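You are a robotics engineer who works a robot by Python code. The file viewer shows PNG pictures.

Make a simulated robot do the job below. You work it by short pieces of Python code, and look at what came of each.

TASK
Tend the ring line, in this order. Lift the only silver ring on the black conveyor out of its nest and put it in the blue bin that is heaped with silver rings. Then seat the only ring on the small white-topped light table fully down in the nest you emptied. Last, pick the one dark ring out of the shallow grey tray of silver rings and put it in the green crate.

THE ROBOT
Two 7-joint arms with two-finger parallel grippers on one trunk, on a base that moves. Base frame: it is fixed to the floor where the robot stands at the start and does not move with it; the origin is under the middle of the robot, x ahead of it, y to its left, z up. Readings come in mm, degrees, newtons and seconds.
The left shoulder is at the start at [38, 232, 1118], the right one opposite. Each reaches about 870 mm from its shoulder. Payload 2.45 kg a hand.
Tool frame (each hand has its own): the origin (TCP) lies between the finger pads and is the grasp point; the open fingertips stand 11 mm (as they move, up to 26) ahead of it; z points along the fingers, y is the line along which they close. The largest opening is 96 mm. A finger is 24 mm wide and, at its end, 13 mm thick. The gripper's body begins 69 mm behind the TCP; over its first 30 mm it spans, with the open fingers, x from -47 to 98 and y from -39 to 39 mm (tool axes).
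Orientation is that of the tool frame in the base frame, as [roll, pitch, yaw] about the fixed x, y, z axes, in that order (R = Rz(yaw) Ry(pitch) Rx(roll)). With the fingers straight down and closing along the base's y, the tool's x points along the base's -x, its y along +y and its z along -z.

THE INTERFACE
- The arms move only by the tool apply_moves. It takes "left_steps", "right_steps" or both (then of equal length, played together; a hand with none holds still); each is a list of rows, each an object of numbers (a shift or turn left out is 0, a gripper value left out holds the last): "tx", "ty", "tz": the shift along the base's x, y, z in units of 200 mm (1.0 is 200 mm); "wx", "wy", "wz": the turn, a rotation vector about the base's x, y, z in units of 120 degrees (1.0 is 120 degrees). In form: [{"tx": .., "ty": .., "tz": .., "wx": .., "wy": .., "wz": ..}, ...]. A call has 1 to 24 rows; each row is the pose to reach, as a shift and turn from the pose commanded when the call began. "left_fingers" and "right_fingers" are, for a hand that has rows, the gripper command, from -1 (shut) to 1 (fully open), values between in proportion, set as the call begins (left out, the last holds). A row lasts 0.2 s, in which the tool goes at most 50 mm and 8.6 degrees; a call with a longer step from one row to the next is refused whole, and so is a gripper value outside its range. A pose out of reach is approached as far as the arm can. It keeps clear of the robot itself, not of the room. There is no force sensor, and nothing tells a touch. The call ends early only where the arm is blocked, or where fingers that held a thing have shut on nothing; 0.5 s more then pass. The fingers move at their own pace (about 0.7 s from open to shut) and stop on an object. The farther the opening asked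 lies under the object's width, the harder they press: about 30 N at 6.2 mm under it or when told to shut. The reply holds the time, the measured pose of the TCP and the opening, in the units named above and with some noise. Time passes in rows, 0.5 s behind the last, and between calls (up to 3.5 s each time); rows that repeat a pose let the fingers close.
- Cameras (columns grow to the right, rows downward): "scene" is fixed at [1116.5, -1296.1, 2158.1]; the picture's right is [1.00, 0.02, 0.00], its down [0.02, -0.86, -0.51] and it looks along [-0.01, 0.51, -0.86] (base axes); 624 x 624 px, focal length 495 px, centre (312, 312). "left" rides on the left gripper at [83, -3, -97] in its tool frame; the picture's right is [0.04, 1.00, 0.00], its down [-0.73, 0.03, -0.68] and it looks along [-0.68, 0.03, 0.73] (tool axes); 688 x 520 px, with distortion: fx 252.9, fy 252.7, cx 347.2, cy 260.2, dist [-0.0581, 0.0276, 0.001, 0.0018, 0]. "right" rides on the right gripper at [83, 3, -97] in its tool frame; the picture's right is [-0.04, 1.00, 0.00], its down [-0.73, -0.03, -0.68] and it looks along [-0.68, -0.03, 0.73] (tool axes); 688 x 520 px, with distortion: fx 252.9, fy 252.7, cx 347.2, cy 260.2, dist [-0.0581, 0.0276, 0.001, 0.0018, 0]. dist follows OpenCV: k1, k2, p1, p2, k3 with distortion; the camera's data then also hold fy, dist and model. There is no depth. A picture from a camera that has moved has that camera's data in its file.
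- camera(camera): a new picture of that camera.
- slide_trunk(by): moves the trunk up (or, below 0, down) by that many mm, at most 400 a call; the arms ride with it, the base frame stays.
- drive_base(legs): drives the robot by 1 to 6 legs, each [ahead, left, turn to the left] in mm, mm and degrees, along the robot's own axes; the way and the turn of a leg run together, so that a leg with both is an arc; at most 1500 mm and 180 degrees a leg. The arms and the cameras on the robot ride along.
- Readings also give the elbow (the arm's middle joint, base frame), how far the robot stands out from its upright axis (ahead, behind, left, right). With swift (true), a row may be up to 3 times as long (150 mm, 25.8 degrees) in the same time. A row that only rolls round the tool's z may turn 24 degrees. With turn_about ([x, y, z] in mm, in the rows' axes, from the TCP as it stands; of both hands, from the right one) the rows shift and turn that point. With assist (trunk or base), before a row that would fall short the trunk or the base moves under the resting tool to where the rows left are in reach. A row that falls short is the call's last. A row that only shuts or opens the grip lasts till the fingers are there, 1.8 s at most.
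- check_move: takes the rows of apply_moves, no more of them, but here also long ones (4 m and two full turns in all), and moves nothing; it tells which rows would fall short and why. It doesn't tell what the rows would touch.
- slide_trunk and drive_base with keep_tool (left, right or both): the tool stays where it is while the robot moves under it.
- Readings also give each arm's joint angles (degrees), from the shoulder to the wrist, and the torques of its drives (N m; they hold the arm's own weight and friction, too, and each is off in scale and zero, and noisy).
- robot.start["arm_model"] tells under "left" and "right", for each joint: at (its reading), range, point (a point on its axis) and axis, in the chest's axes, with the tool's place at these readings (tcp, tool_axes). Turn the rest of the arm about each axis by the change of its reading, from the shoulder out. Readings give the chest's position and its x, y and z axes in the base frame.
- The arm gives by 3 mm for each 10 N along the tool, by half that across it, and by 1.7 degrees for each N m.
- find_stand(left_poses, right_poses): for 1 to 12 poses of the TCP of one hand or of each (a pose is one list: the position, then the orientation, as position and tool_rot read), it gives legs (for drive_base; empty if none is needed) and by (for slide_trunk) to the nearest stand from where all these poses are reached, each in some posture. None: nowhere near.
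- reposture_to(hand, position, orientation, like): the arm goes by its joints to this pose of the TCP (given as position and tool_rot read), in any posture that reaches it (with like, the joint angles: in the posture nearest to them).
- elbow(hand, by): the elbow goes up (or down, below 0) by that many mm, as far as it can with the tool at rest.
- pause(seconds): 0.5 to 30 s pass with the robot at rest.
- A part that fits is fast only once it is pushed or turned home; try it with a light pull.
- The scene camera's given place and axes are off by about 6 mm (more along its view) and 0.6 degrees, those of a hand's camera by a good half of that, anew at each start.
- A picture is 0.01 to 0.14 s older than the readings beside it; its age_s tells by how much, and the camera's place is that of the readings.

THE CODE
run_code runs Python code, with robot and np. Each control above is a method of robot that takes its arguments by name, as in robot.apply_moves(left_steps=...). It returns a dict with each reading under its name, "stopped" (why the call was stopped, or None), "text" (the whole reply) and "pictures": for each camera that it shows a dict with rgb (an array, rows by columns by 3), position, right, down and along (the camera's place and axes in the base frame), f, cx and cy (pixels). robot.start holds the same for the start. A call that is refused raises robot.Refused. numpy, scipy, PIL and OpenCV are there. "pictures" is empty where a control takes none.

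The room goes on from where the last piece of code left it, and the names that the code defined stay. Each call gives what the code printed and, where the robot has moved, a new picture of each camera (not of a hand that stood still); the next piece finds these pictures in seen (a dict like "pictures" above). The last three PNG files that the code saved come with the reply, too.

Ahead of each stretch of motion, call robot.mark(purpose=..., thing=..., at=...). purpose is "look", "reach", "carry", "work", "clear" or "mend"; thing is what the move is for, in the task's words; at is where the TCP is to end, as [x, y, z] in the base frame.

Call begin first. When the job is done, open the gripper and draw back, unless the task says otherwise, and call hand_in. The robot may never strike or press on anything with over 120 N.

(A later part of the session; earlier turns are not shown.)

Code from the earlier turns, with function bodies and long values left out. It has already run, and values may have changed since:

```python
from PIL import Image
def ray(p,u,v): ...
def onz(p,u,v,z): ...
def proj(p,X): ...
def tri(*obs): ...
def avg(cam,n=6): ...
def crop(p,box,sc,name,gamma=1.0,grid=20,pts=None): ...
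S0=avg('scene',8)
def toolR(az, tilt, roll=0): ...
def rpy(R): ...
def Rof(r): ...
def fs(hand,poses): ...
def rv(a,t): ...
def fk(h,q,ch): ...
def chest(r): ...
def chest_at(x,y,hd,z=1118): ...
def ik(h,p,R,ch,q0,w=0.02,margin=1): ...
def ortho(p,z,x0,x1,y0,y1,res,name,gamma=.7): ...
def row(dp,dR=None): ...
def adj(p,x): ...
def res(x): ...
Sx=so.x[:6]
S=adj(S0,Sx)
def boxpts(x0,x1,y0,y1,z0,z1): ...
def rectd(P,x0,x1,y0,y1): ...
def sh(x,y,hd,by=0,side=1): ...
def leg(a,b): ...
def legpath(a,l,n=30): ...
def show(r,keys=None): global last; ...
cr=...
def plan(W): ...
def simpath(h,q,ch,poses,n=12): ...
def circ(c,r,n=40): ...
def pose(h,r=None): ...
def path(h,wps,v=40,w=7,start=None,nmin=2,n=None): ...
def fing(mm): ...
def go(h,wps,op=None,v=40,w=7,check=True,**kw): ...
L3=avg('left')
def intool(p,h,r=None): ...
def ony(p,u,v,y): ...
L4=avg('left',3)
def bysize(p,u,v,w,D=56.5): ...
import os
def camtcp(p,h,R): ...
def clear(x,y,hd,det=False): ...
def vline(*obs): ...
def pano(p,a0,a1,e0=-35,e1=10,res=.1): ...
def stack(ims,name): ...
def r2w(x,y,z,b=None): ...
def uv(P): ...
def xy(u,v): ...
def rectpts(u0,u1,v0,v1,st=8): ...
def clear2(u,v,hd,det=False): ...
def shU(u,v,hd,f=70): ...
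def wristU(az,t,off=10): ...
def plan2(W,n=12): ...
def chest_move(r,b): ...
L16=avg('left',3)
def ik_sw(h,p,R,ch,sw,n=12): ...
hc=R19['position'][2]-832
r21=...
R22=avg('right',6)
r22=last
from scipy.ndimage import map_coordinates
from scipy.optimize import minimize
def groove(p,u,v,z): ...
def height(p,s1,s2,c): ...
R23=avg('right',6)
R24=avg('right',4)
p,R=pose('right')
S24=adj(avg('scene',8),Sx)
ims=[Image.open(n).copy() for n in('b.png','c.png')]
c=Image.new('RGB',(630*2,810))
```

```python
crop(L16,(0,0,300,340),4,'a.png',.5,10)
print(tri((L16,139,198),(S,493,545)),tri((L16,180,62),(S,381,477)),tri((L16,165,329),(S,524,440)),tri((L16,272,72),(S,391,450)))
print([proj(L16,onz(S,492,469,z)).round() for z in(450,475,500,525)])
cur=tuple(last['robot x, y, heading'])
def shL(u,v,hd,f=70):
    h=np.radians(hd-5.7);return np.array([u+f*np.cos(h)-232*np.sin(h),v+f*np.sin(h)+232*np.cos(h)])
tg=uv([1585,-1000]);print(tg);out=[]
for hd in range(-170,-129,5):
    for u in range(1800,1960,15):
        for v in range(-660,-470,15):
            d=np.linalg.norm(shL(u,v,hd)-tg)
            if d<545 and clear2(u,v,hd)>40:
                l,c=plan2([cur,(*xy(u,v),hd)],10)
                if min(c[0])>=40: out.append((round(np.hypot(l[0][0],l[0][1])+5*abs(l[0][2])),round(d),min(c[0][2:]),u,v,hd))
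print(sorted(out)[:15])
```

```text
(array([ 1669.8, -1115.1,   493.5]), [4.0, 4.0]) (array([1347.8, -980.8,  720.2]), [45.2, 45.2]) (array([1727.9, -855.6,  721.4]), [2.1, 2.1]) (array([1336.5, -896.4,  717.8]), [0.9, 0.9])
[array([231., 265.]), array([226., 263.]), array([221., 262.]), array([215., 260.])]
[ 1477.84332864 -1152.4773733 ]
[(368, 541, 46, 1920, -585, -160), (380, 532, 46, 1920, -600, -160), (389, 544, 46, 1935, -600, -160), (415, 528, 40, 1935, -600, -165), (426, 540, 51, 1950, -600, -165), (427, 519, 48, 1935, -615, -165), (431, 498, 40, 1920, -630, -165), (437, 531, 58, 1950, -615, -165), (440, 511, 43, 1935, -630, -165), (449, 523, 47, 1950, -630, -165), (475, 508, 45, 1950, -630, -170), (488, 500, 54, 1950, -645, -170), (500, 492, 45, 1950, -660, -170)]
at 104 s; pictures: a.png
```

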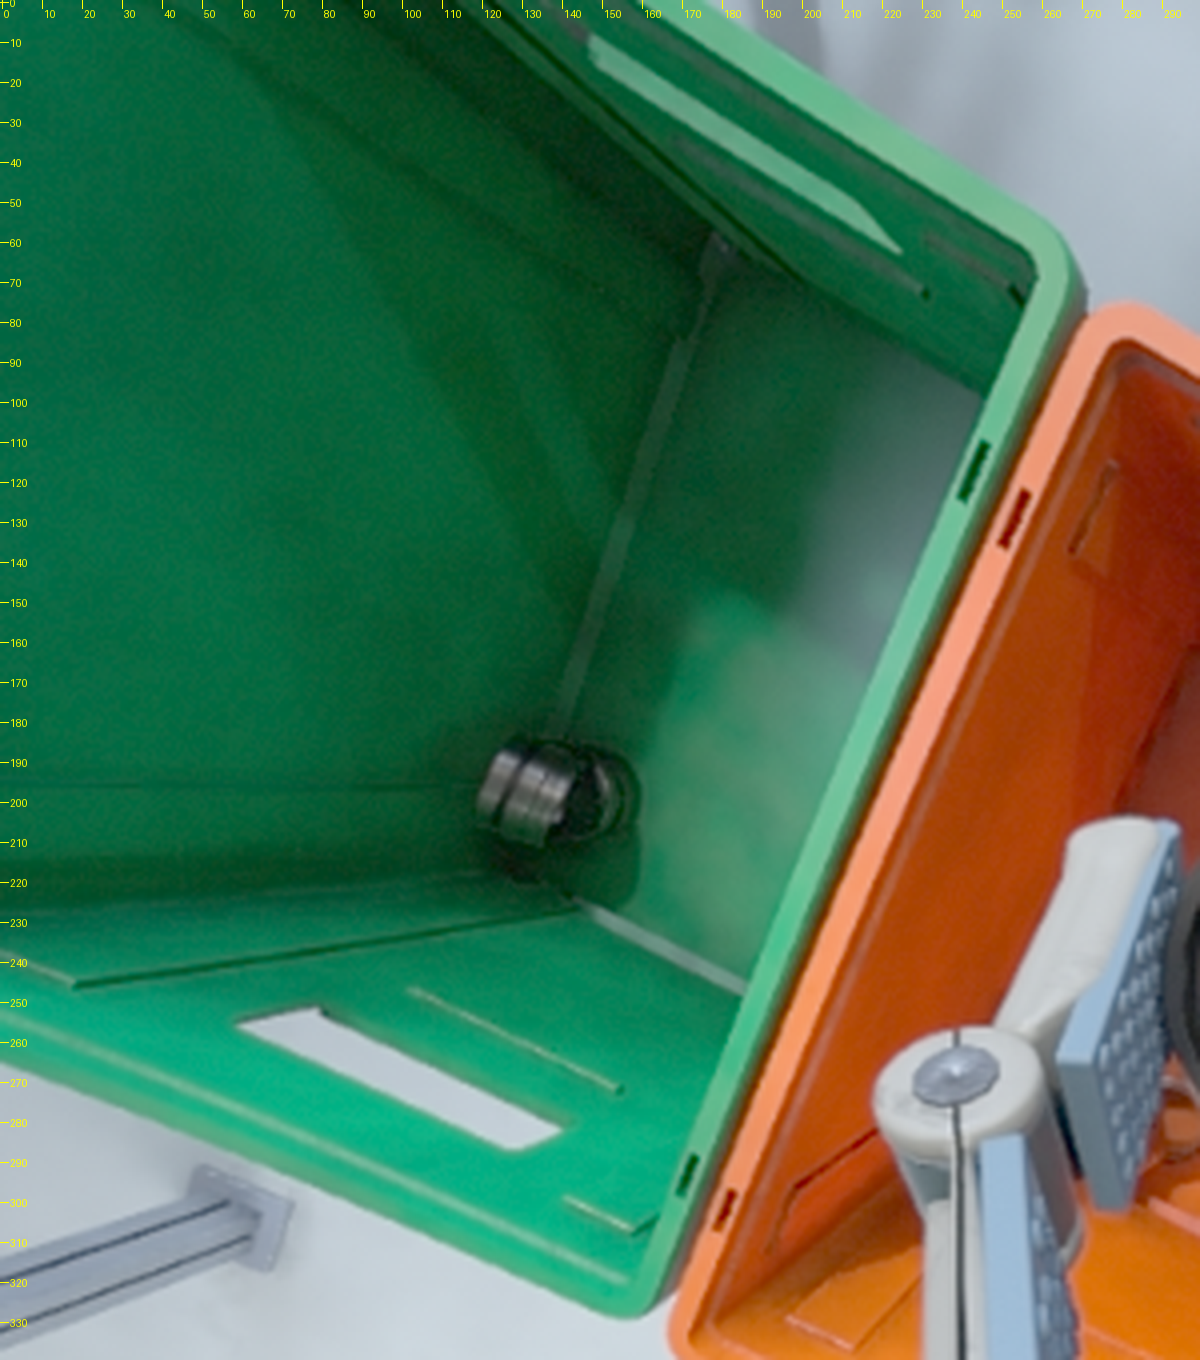

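```python
for z in(430,450,470,490): print(z,uv(onz(L16,179,62,z)).round(),uv(onz(L16,165,237,z)).round(),uv(onz(S,492,469,z)).round())
print([uv(onz(S,u,w,722)).round() for u,w in cr['green']])
goal=(*xy(1985,-880),-174);best=[]
for u in range(1900,2060,20):
    for v in range(-680,-480,20):
        for h in range(-174,-135,6):
            l,c=plan2([cur,(*xy(u,v),h),goal]);
            if min(map(min,c))>=40: best.append((round(sum(np.hypot(a[0],a[1]) for a in l)),u,v,h))
b=sorted(best)[0];print(b);legs,cl=plan2([cur,(*xy(*b[1:3]),b[3]),goal]);print(legs,cl)
robot.mark(purpose='carry',thing='dark ring to the green crate',at=[1520,-1025,500])
show(robot.drive_base(legs=legs))
```

```text
430 [ 1254. -1333.] [ 1643. -1230.] [ 1626. -1038.]
450 [ 1257. -1319.] [ 1633. -1219.] [ 1618. -1043.]
470 [ 1259. -1305.] [ 1623. -1208.] [ 1611. -1047.]
490 [ 1261. -1290.] [ 1613. -1196.] [ 1603. -1051.]
[array([ 1239., -1025.]), array([ 1632., -1024.]), array([ 1630., -1319.]), array([ 1232., -1325.])]
(520, 1980, -640, -174)
[[-81.0730742530964, 268.178638261378, -48.8], [-3.7433001416961353, 240.02288995853957, 0.0]] [[42, 43, 59, 66, 65, 64, 62, 61, 59, 57, 55, 53, 51], [51, 64, 77, 63, 49, 41, 40, 40, 40, 41, 48, 47, 47]]
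time: 108.9
left_position: [1440.9, -690.6, 941.2]
left_tool_rot: [-179.9, -28.0, 164.3]
left_opening: 54.0
left_joint angles: [106.3, 10.9, -78.9, 82.8, 71.5, -84.3, -130.2]
left_joint torques: [21.29, -0.31, 9.93, 0.45, -0.56, 0.46, 0.0]
left_elbow: [1691.1, -991.6, 1057.4]
right_position: [1641.4, -115.6, 1000.2]
right_tool_rot: [-179.8, -44.7, 126.4]
right_opening: 70.2
right_joint angles: [59.0, 118.2, -37.0, 125.8, -110.9, 79.8, 80.1]
right_joint torques: [2.14, 6.54, 4.88, -2.87, -0.9, -0.27, 0.11]
right_elbow: [2037.3, -138.4, 1138.7]
trunk travel left (down, up): [-193.0, 374.0]
robot x, y, heading: [2064.7, -683.7, -174.3]
stands out: [664.0, 312.0, 334.0, 652.0]
chest position: [2015.8, -685.5, 1025.4]
chest axes: [[-0.9737, -0.1019, -0.2037], [0.1036, -0.9946, 0.0024], [-0.2028, -0.0187, 0.979]]
at 109 s; pictures: scene, right, left
```

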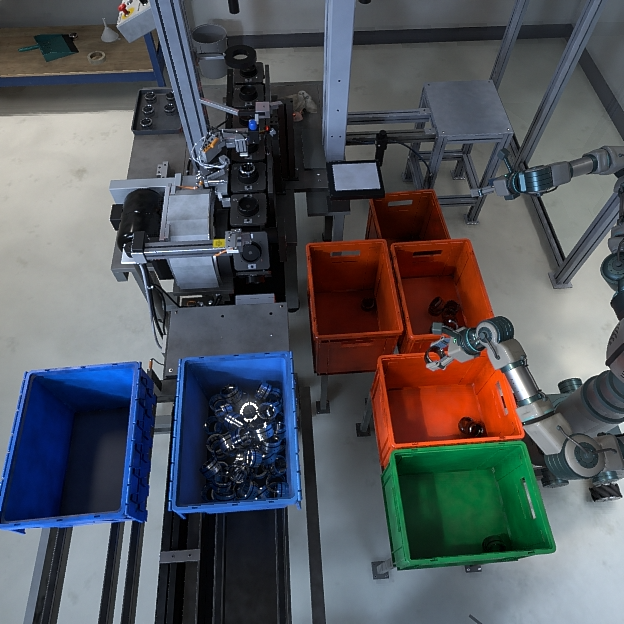

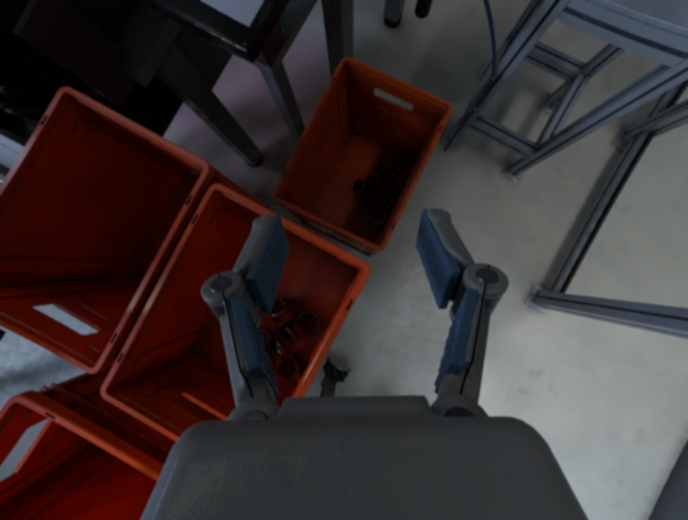

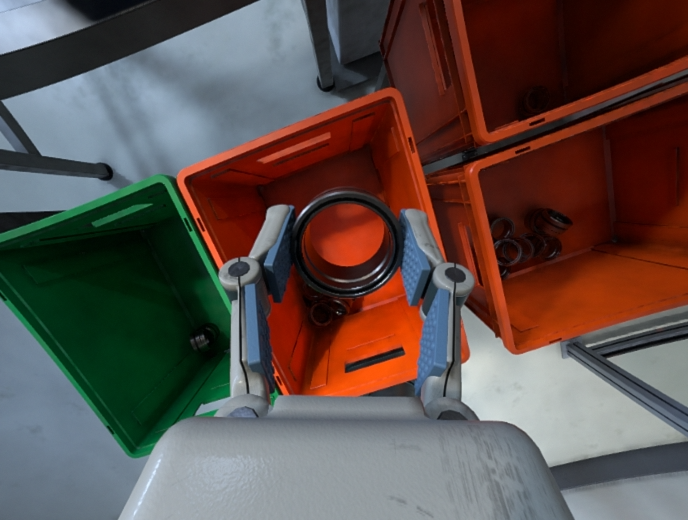

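```python
L25=avg('left',3)
Rc=toolR(185,18,180);Gc=np.array([*xy(1375,-1160),503.])
def rimclear(q,ch):
    J=fk('left',q,ch)[2];rim=np.array([[*xy(u,v),725] for u,v in rectpts(1250,1618,-1310,-1038)])
    return round(min(np.linalg.norm(rim-(J[3]+(J[5]-J[3])*s_),axis=1).min() for s_ in np.linspace(0,1,30)))
q=simpath('left',np.array(last['left_joint angles']),chest(last),[((Gc+[0,30,330]).round(),Rc),((Gc+[0,0,190]).round(),Rc),(Gc.round(),Rc)]);print(rimclear(q,chest(last)))
robot.mark(purpose='carry',thing='dark ring to the green crate',at=Gc.round().tolist())
go('left',[(Gc+[0,35,330],Rc),(Gc+[0,0,170],Rc)])
L26=avg('left',3)
q=simpath('left',np.array(last['left_joint angles']),chest(last),[(Gc.round(),Rc)]);print(rimclear(q,chest(last)))
crop(L26,(0,0,688,520),2,'a.png',.5,20);crop(L25,(60,160,300,460),3,'b.png',.5,10)
```

```text
[1483. -988.  833.] [  96.   48.  -81.   97.   73.  -83. -131.] 0.0 elbow [ 1797. -1177.  1003.] wrist [1547. -982. 1029.] 482
[ 1483. -1018.   693.] [  83.   48.  -86.   91.   65.  -68. -134.] 0.0 elbow [ 1812. -1179.   948.] wrist [ 1547. -1012.   889.] 505
[ 1483. -1018.   503.] [  68.   36.  -91.   67.   58.  -47. -137.] 0.0 elbow [ 1798. -1121.   861.] wrist [ 1547. -1012.   699.] 585
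80
14 rows: every row is in reach
time: 112.8
left_position: [1485.3, -1018.9, 674.2]
left_tool_rot: [179.9, -18.0, -175.1]
left_opening: 54.0
left_joint angles: [81.1, 48.5, -85.3, 91.3, 62.9, -66.6, -133.6]
left_joint torques: [19.04, 2.9, 10.02, 2.32, -0.2, 0.25, -0.03]
left_elbow: [1815.9, -1180.2, 936.7]
right_position: [1639.3, -114.4, 1000.8]
right_tool_rot: [-179.8, -44.6, 126.4]
right_opening: 70.2
right_joint angles: [59.1, 118.2, -37.3, 125.5, -110.9, 79.4, 79.9]
right_joint torques: [2.52, 6.58, 4.9, -2.81, -0.9, -0.26, 0.11]
right_elbow: [2036.7, -138.2, 1138.0]
left joints allow a turn about the tool's z of: [40.0, -360.0]
trunk travel left (down, up): [-193.0, 374.0]
robot x, y, heading: [2065.7, -683.9, -174.1]
stands out: [679.0, 313.0, 539.0, 652.0]
chest position: [2017.0, -686.7, 1025.0]
chest axes: [[-0.9737, -0.1015, -0.204], [0.1035, -0.9946, 0.0009], [-0.203, -0.0202, 0.979]]
[ 1483. -1018.   503.] [  68.   36.  -89.   67.   57.  -48. -138.] 0.0 elbow [ 1800. -1122.   858.] wrist [ 1547. -1012.   699.] 585
77
at 113 s; pictures: scene, left, a.png, b.png
```

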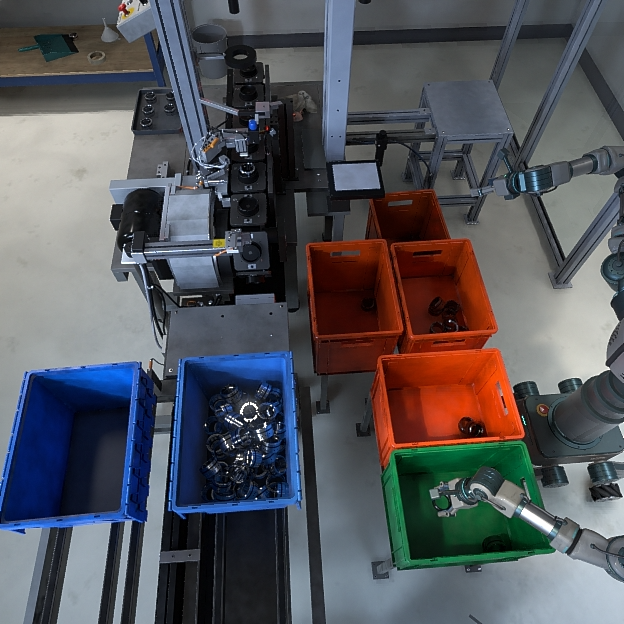

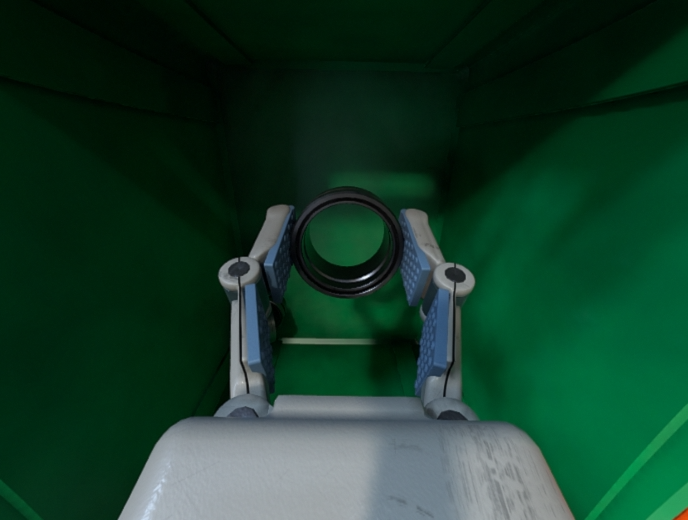

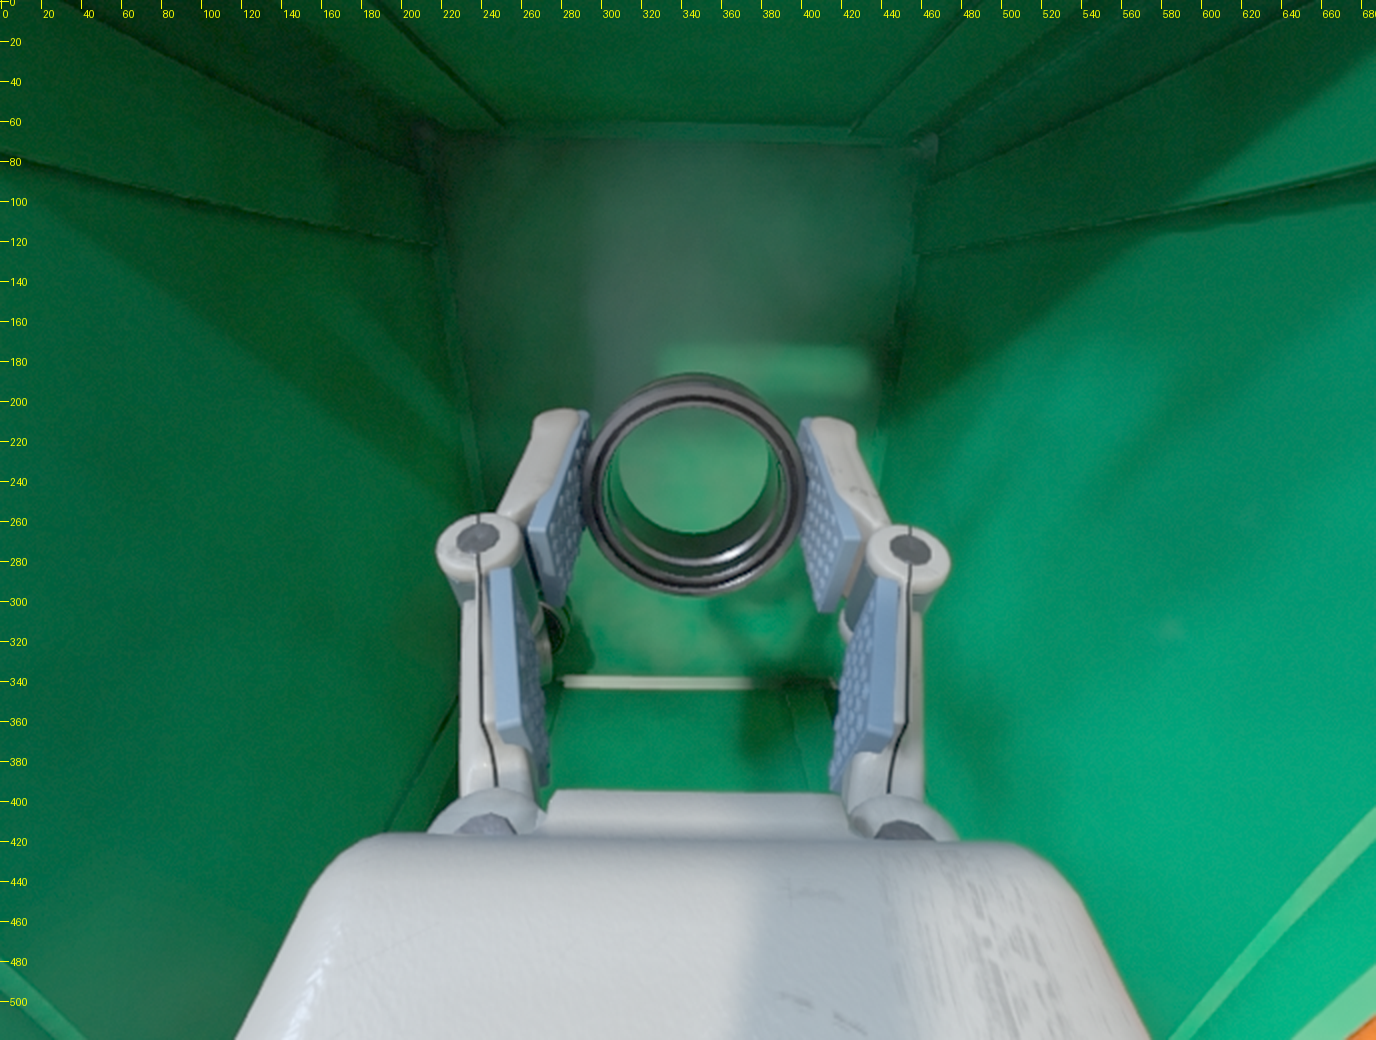

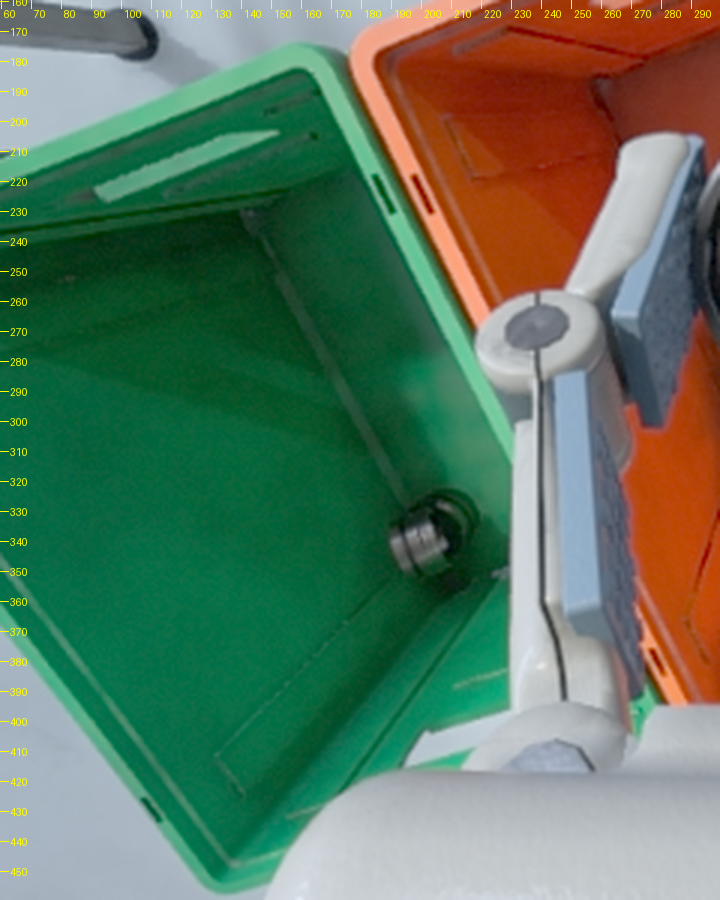

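```python
X,e=tri((L26,212,67),(L25,143,232),(L16,179,62));print(X,e)
zf=float(np.clip(X[2]-4,455,480));Gd=np.array([*xy(1365,-1160),zf+39]);print(Gd)
robot.mark(purpose='carry',thing='dark ring to the green crate',at=Gd.round().tolist())
go('left',[(Gd,None)],v=30)
print(rimclear(np.array(last['left_joint angles']),chest(last)))
```

```text
[ 1382.9 -1165.    483.4] [3.2, 2.9, 1.2]
[ 1473.4617627  -1018.69300275   518.4       ]
7 rows: every row is in reach
time: 114.7
left_position: [1473.4, -1017.4, 518.2]
left_tool_rot: [179.9, -18.1, -175.1]
left_opening: 54.0
left_joint angles: [69.1, 36.8, -88.8, 68.1, 58.2, -49.3, -138.2]
left_joint torques: [19.35, 3.67, 7.3, 2.11, -0.29, 0.19, 0.01]
left_elbow: [1798.4, -1126.2, 866.0]
right_position: [1639.2, -114.4, 1000.8]
right_tool_rot: [-179.5, -44.6, 126.3]
right_opening: 70.2
right_joint angles: [59.0, 118.2, -37.4, 125.5, -111.0, 79.4, 80.0]
right_joint torques: [2.53, 6.89, 4.9, -2.72, -0.94, -0.23, 0.12]
right_elbow: [2034.2, -139.3, 1136.5]
left joints allow a turn about the tool's z of: [40.0, -360.0]
trunk travel left (down, up): [-193.0, 374.0]
robot x, y, heading: [2065.7, -683.9, -174.1]
stands out: [691.0, 313.0, 480.0, 652.0]
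chest position: [2017.2, -685.7, 1026.1]
chest axes: [[-0.9739, -0.1016, -0.203], [0.1035, -0.9946, 0.0011], [-0.202, -0.0199, 0.9792]]
92
at 115 s; pictures: scene, left
```

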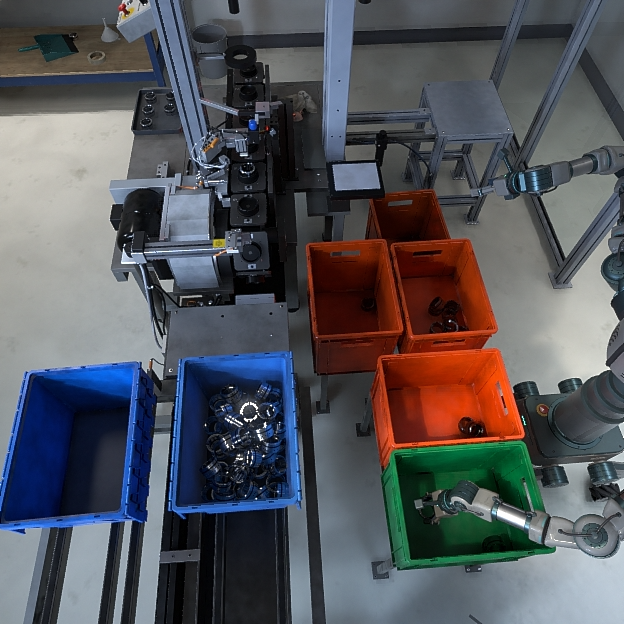

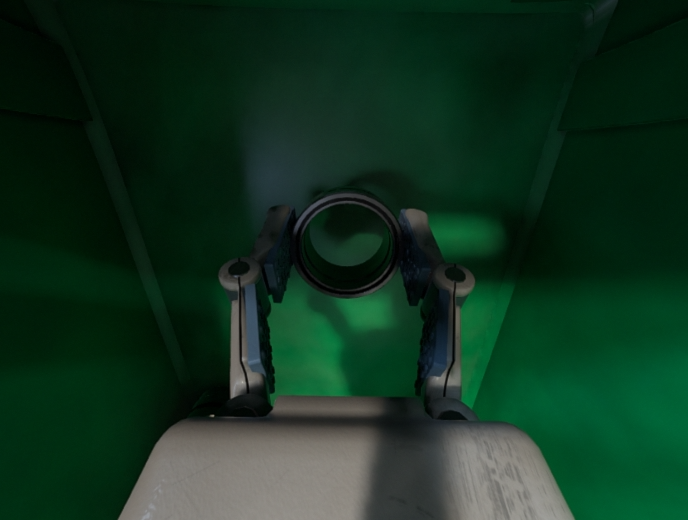

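```python
robot.mark(purpose='clear',thing='dark ring in the green crate',at=[1560,-1010,880])
show(robot.apply_moves(left_steps=[row([0,0,-3])],left_fingers=1))
p,R=pose('left')
go('left',[(p+[8,0,150],None),([1560,-1010,880],None)])
SE=adj(avg('scene',6),Sx);LE=avg('left',3)
crop(SE,(0,0,624,624),2,'a.png',.7,0)
dif=np.abs(SE['rgb']-S0['rgb']).mean(2);Image.fromarray(np.clip(dif*5,0,255).astype(np.uint8)).resize((1248,1248)).save('b.png')
```

```text
time: 115.5
left_position: [1473.1, -1017.4, 515.5]
left_tool_rot: [-179.9, -17.9, -175.1]
left_opening: 95.9
left_joint angles: [68.9, 36.3, -88.9, 67.4, 58.1, -49.1, -138.3]
left_joint torques: [18.52, 3.02, 7.07, 2.6, -0.19, 0.22, -0.05]
left_elbow: [1798.3, -1123.3, 865.1]
right_position: [1639.4, -114.3, 1000.7]
right_tool_rot: [-179.7, -44.7, 126.4]
right_opening: 70.2
right_joint angles: [59.0, 118.2, -37.4, 125.5, -111.0, 79.5, 80.0]
right_joint torques: [2.41, 6.62, 5.04, -2.84, -0.87, -0.24, 0.1]
right_elbow: [2034.2, -139.3, 1136.5]
left joints allow a turn about the tool's z of: [40.0, -360.0]
trunk travel left (down, up): [-193.0, 374.0]
robot x, y, heading: [2065.7, -683.9, -174.1]
stands out: [690.0, 313.0, 478.0, 652.0]
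chest position: [2017.4, -685.5, 1026.1]
chest axes: [[-0.974, -0.1016, -0.2027], [0.1035, -0.9946, 0.0013], [-0.2018, -0.0197, 0.9792]]
11 rows: every row is in reach
time: 118.2
left_position: [1559.8, -1011.8, 879.7]
left_tool_rot: [179.9, -18.1, -175.1]
left_opening: 95.9
left_joint angles: [98.2, 59.4, -76.3, 113.9, 78.4, -89.5, -127.8]
left_joint torques: [15.19, -0.08, 8.93, 0.11, -0.24, 0.08, 0.0]
left_elbow: [1853.7, -1220.2, 1021.3]
right_position: [1639.3, -114.4, 1000.6]
right_tool_rot: [-179.7, -44.7, 126.4]
right_opening: 70.2
right_joint angles: [59.0, 118.1, -37.4, 125.4, -111.0, 79.5, 80.0]
right_joint torques: [2.4, 6.66, 5.08, -2.93, -0.83, -0.24, 0.06]
right_elbow: [2038.9, -137.2, 1139.7]
left joints allow a turn about the tool's z of: [40.0, -300.0]
trunk travel left (down, up): [-193.0, 374.0]
robot x, y, heading: [2065.7, -683.9, -174.1]
stands out: [604.0, 313.0, 585.0, 652.0]
chest position: [2017.7, -685.8, 1026.0]
chest axes: [[-0.974, -0.1015, -0.2026], [0.1034, -0.9946, 0.001], [-0.2017, -0.02, 0.9793]]
at 118 s; pictures: scene, left, a.png, b.png
```

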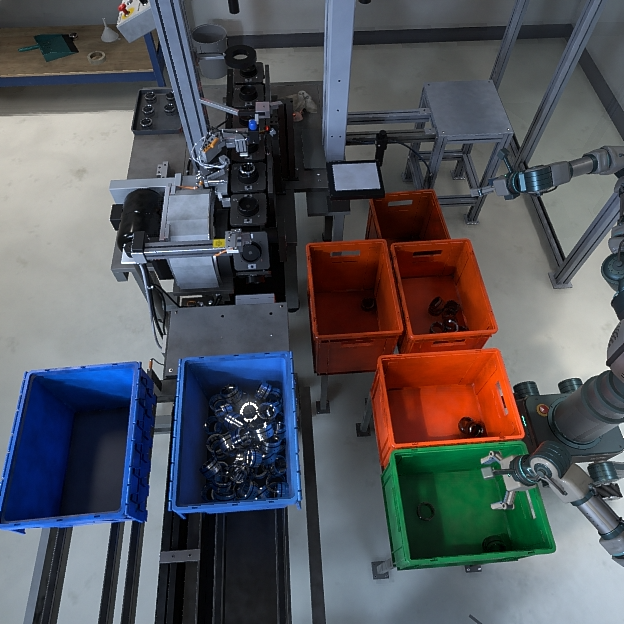

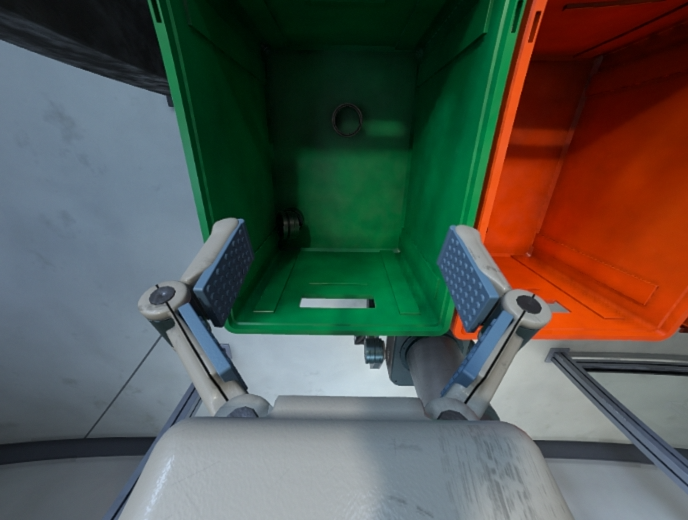

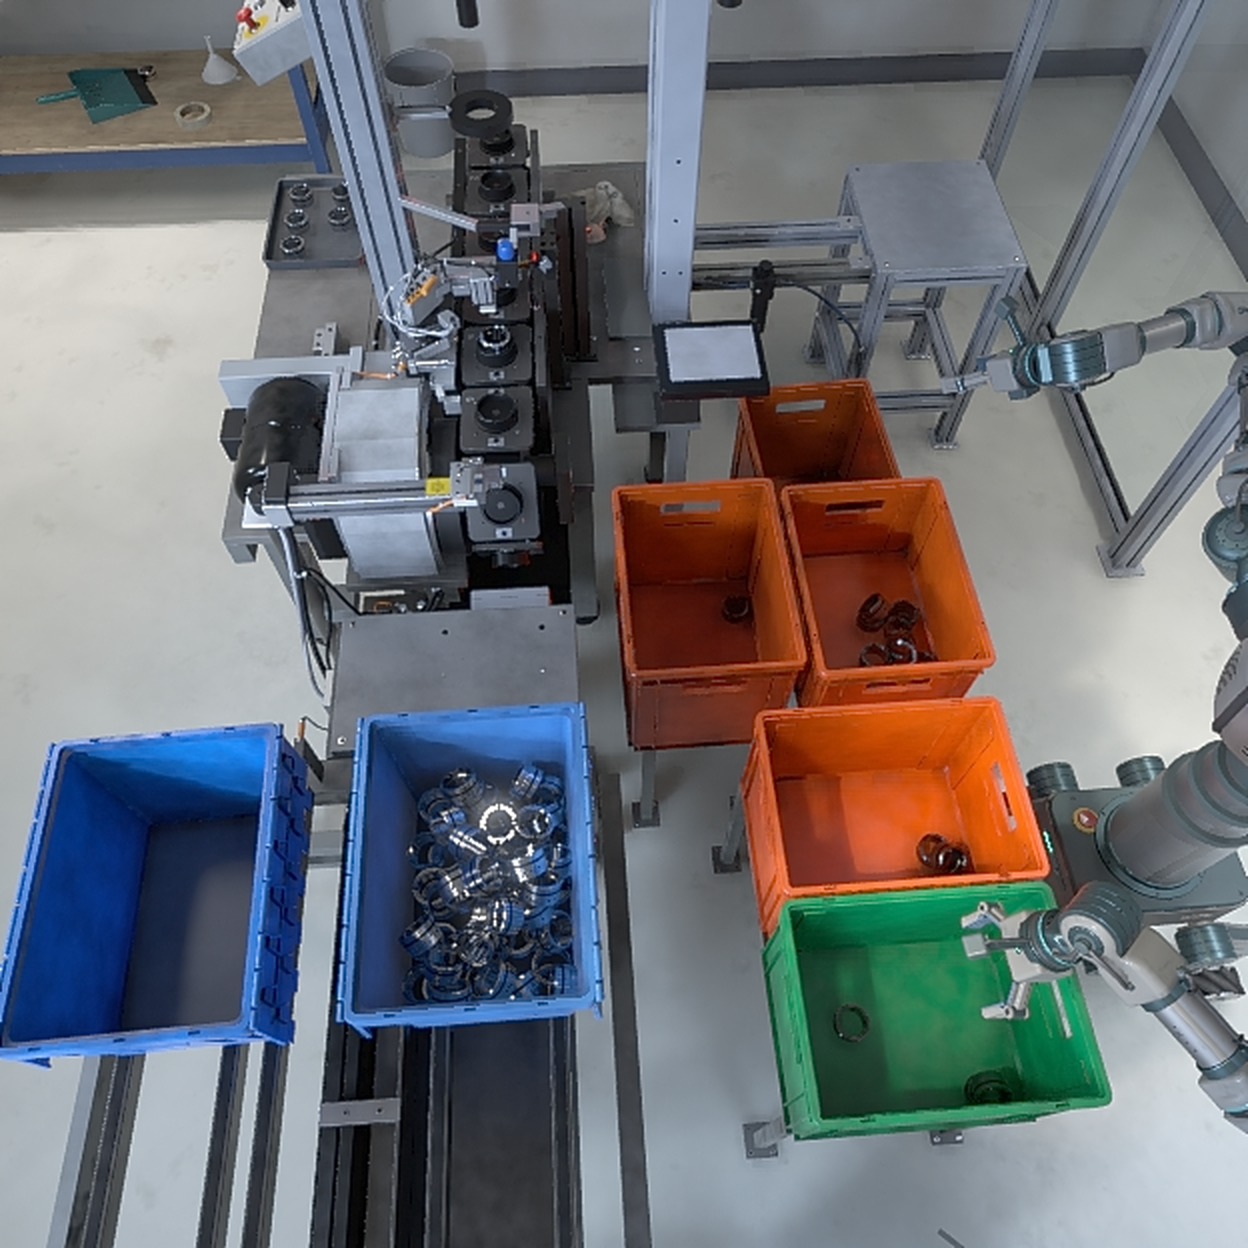

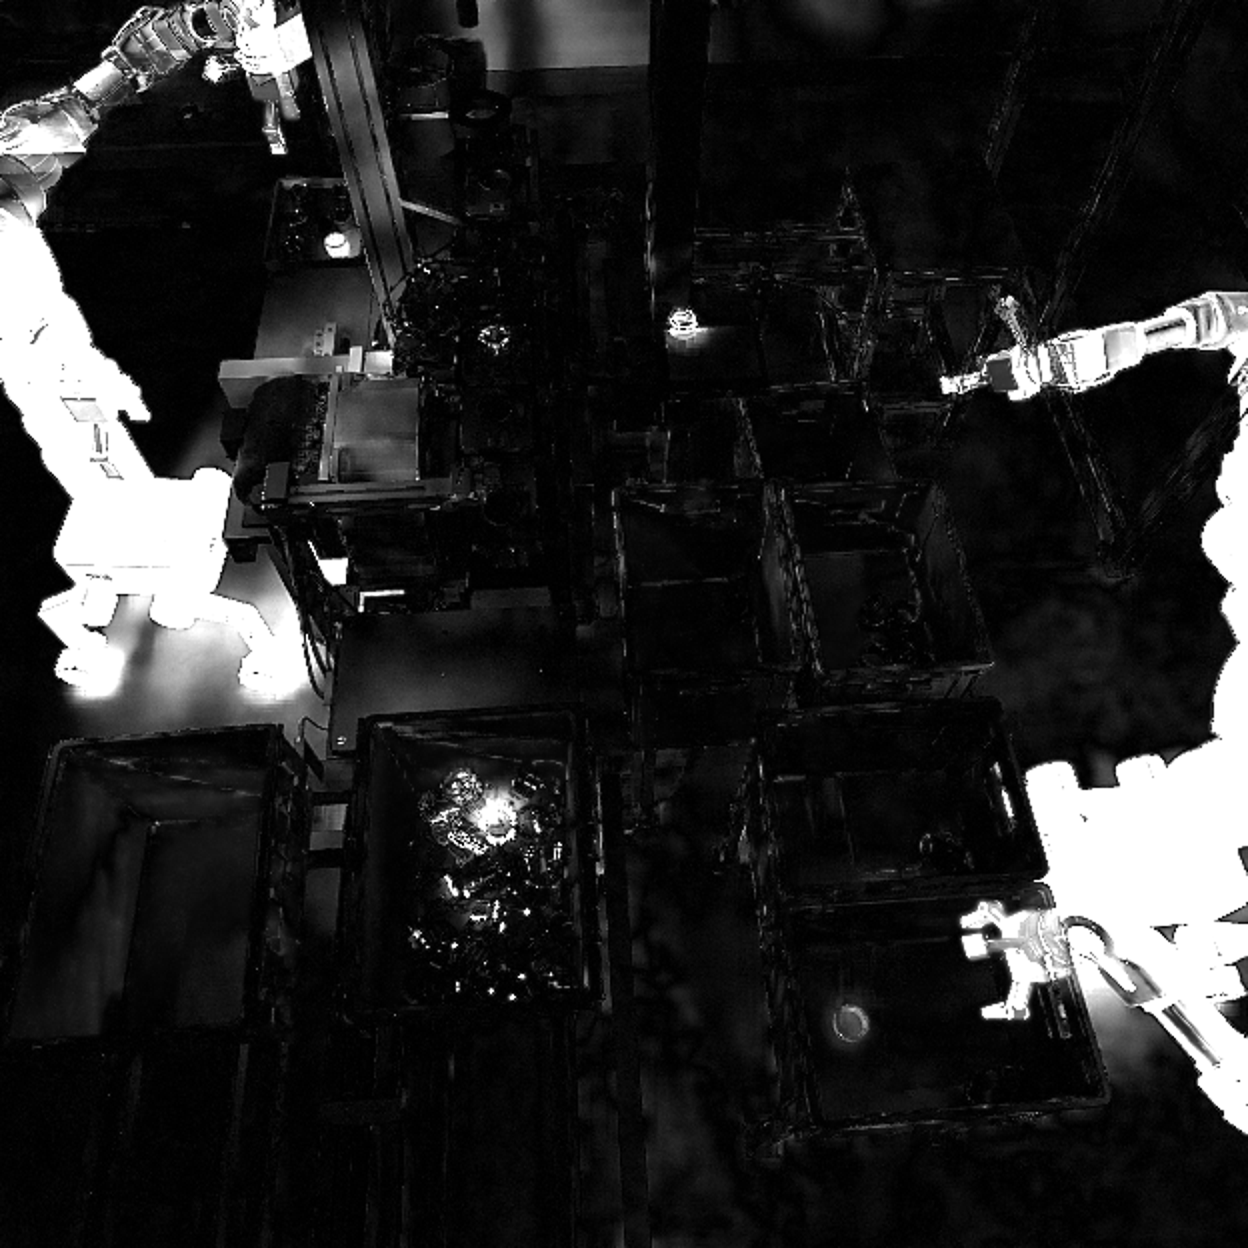

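Request:
hand_in()

```text
Handed in.
```

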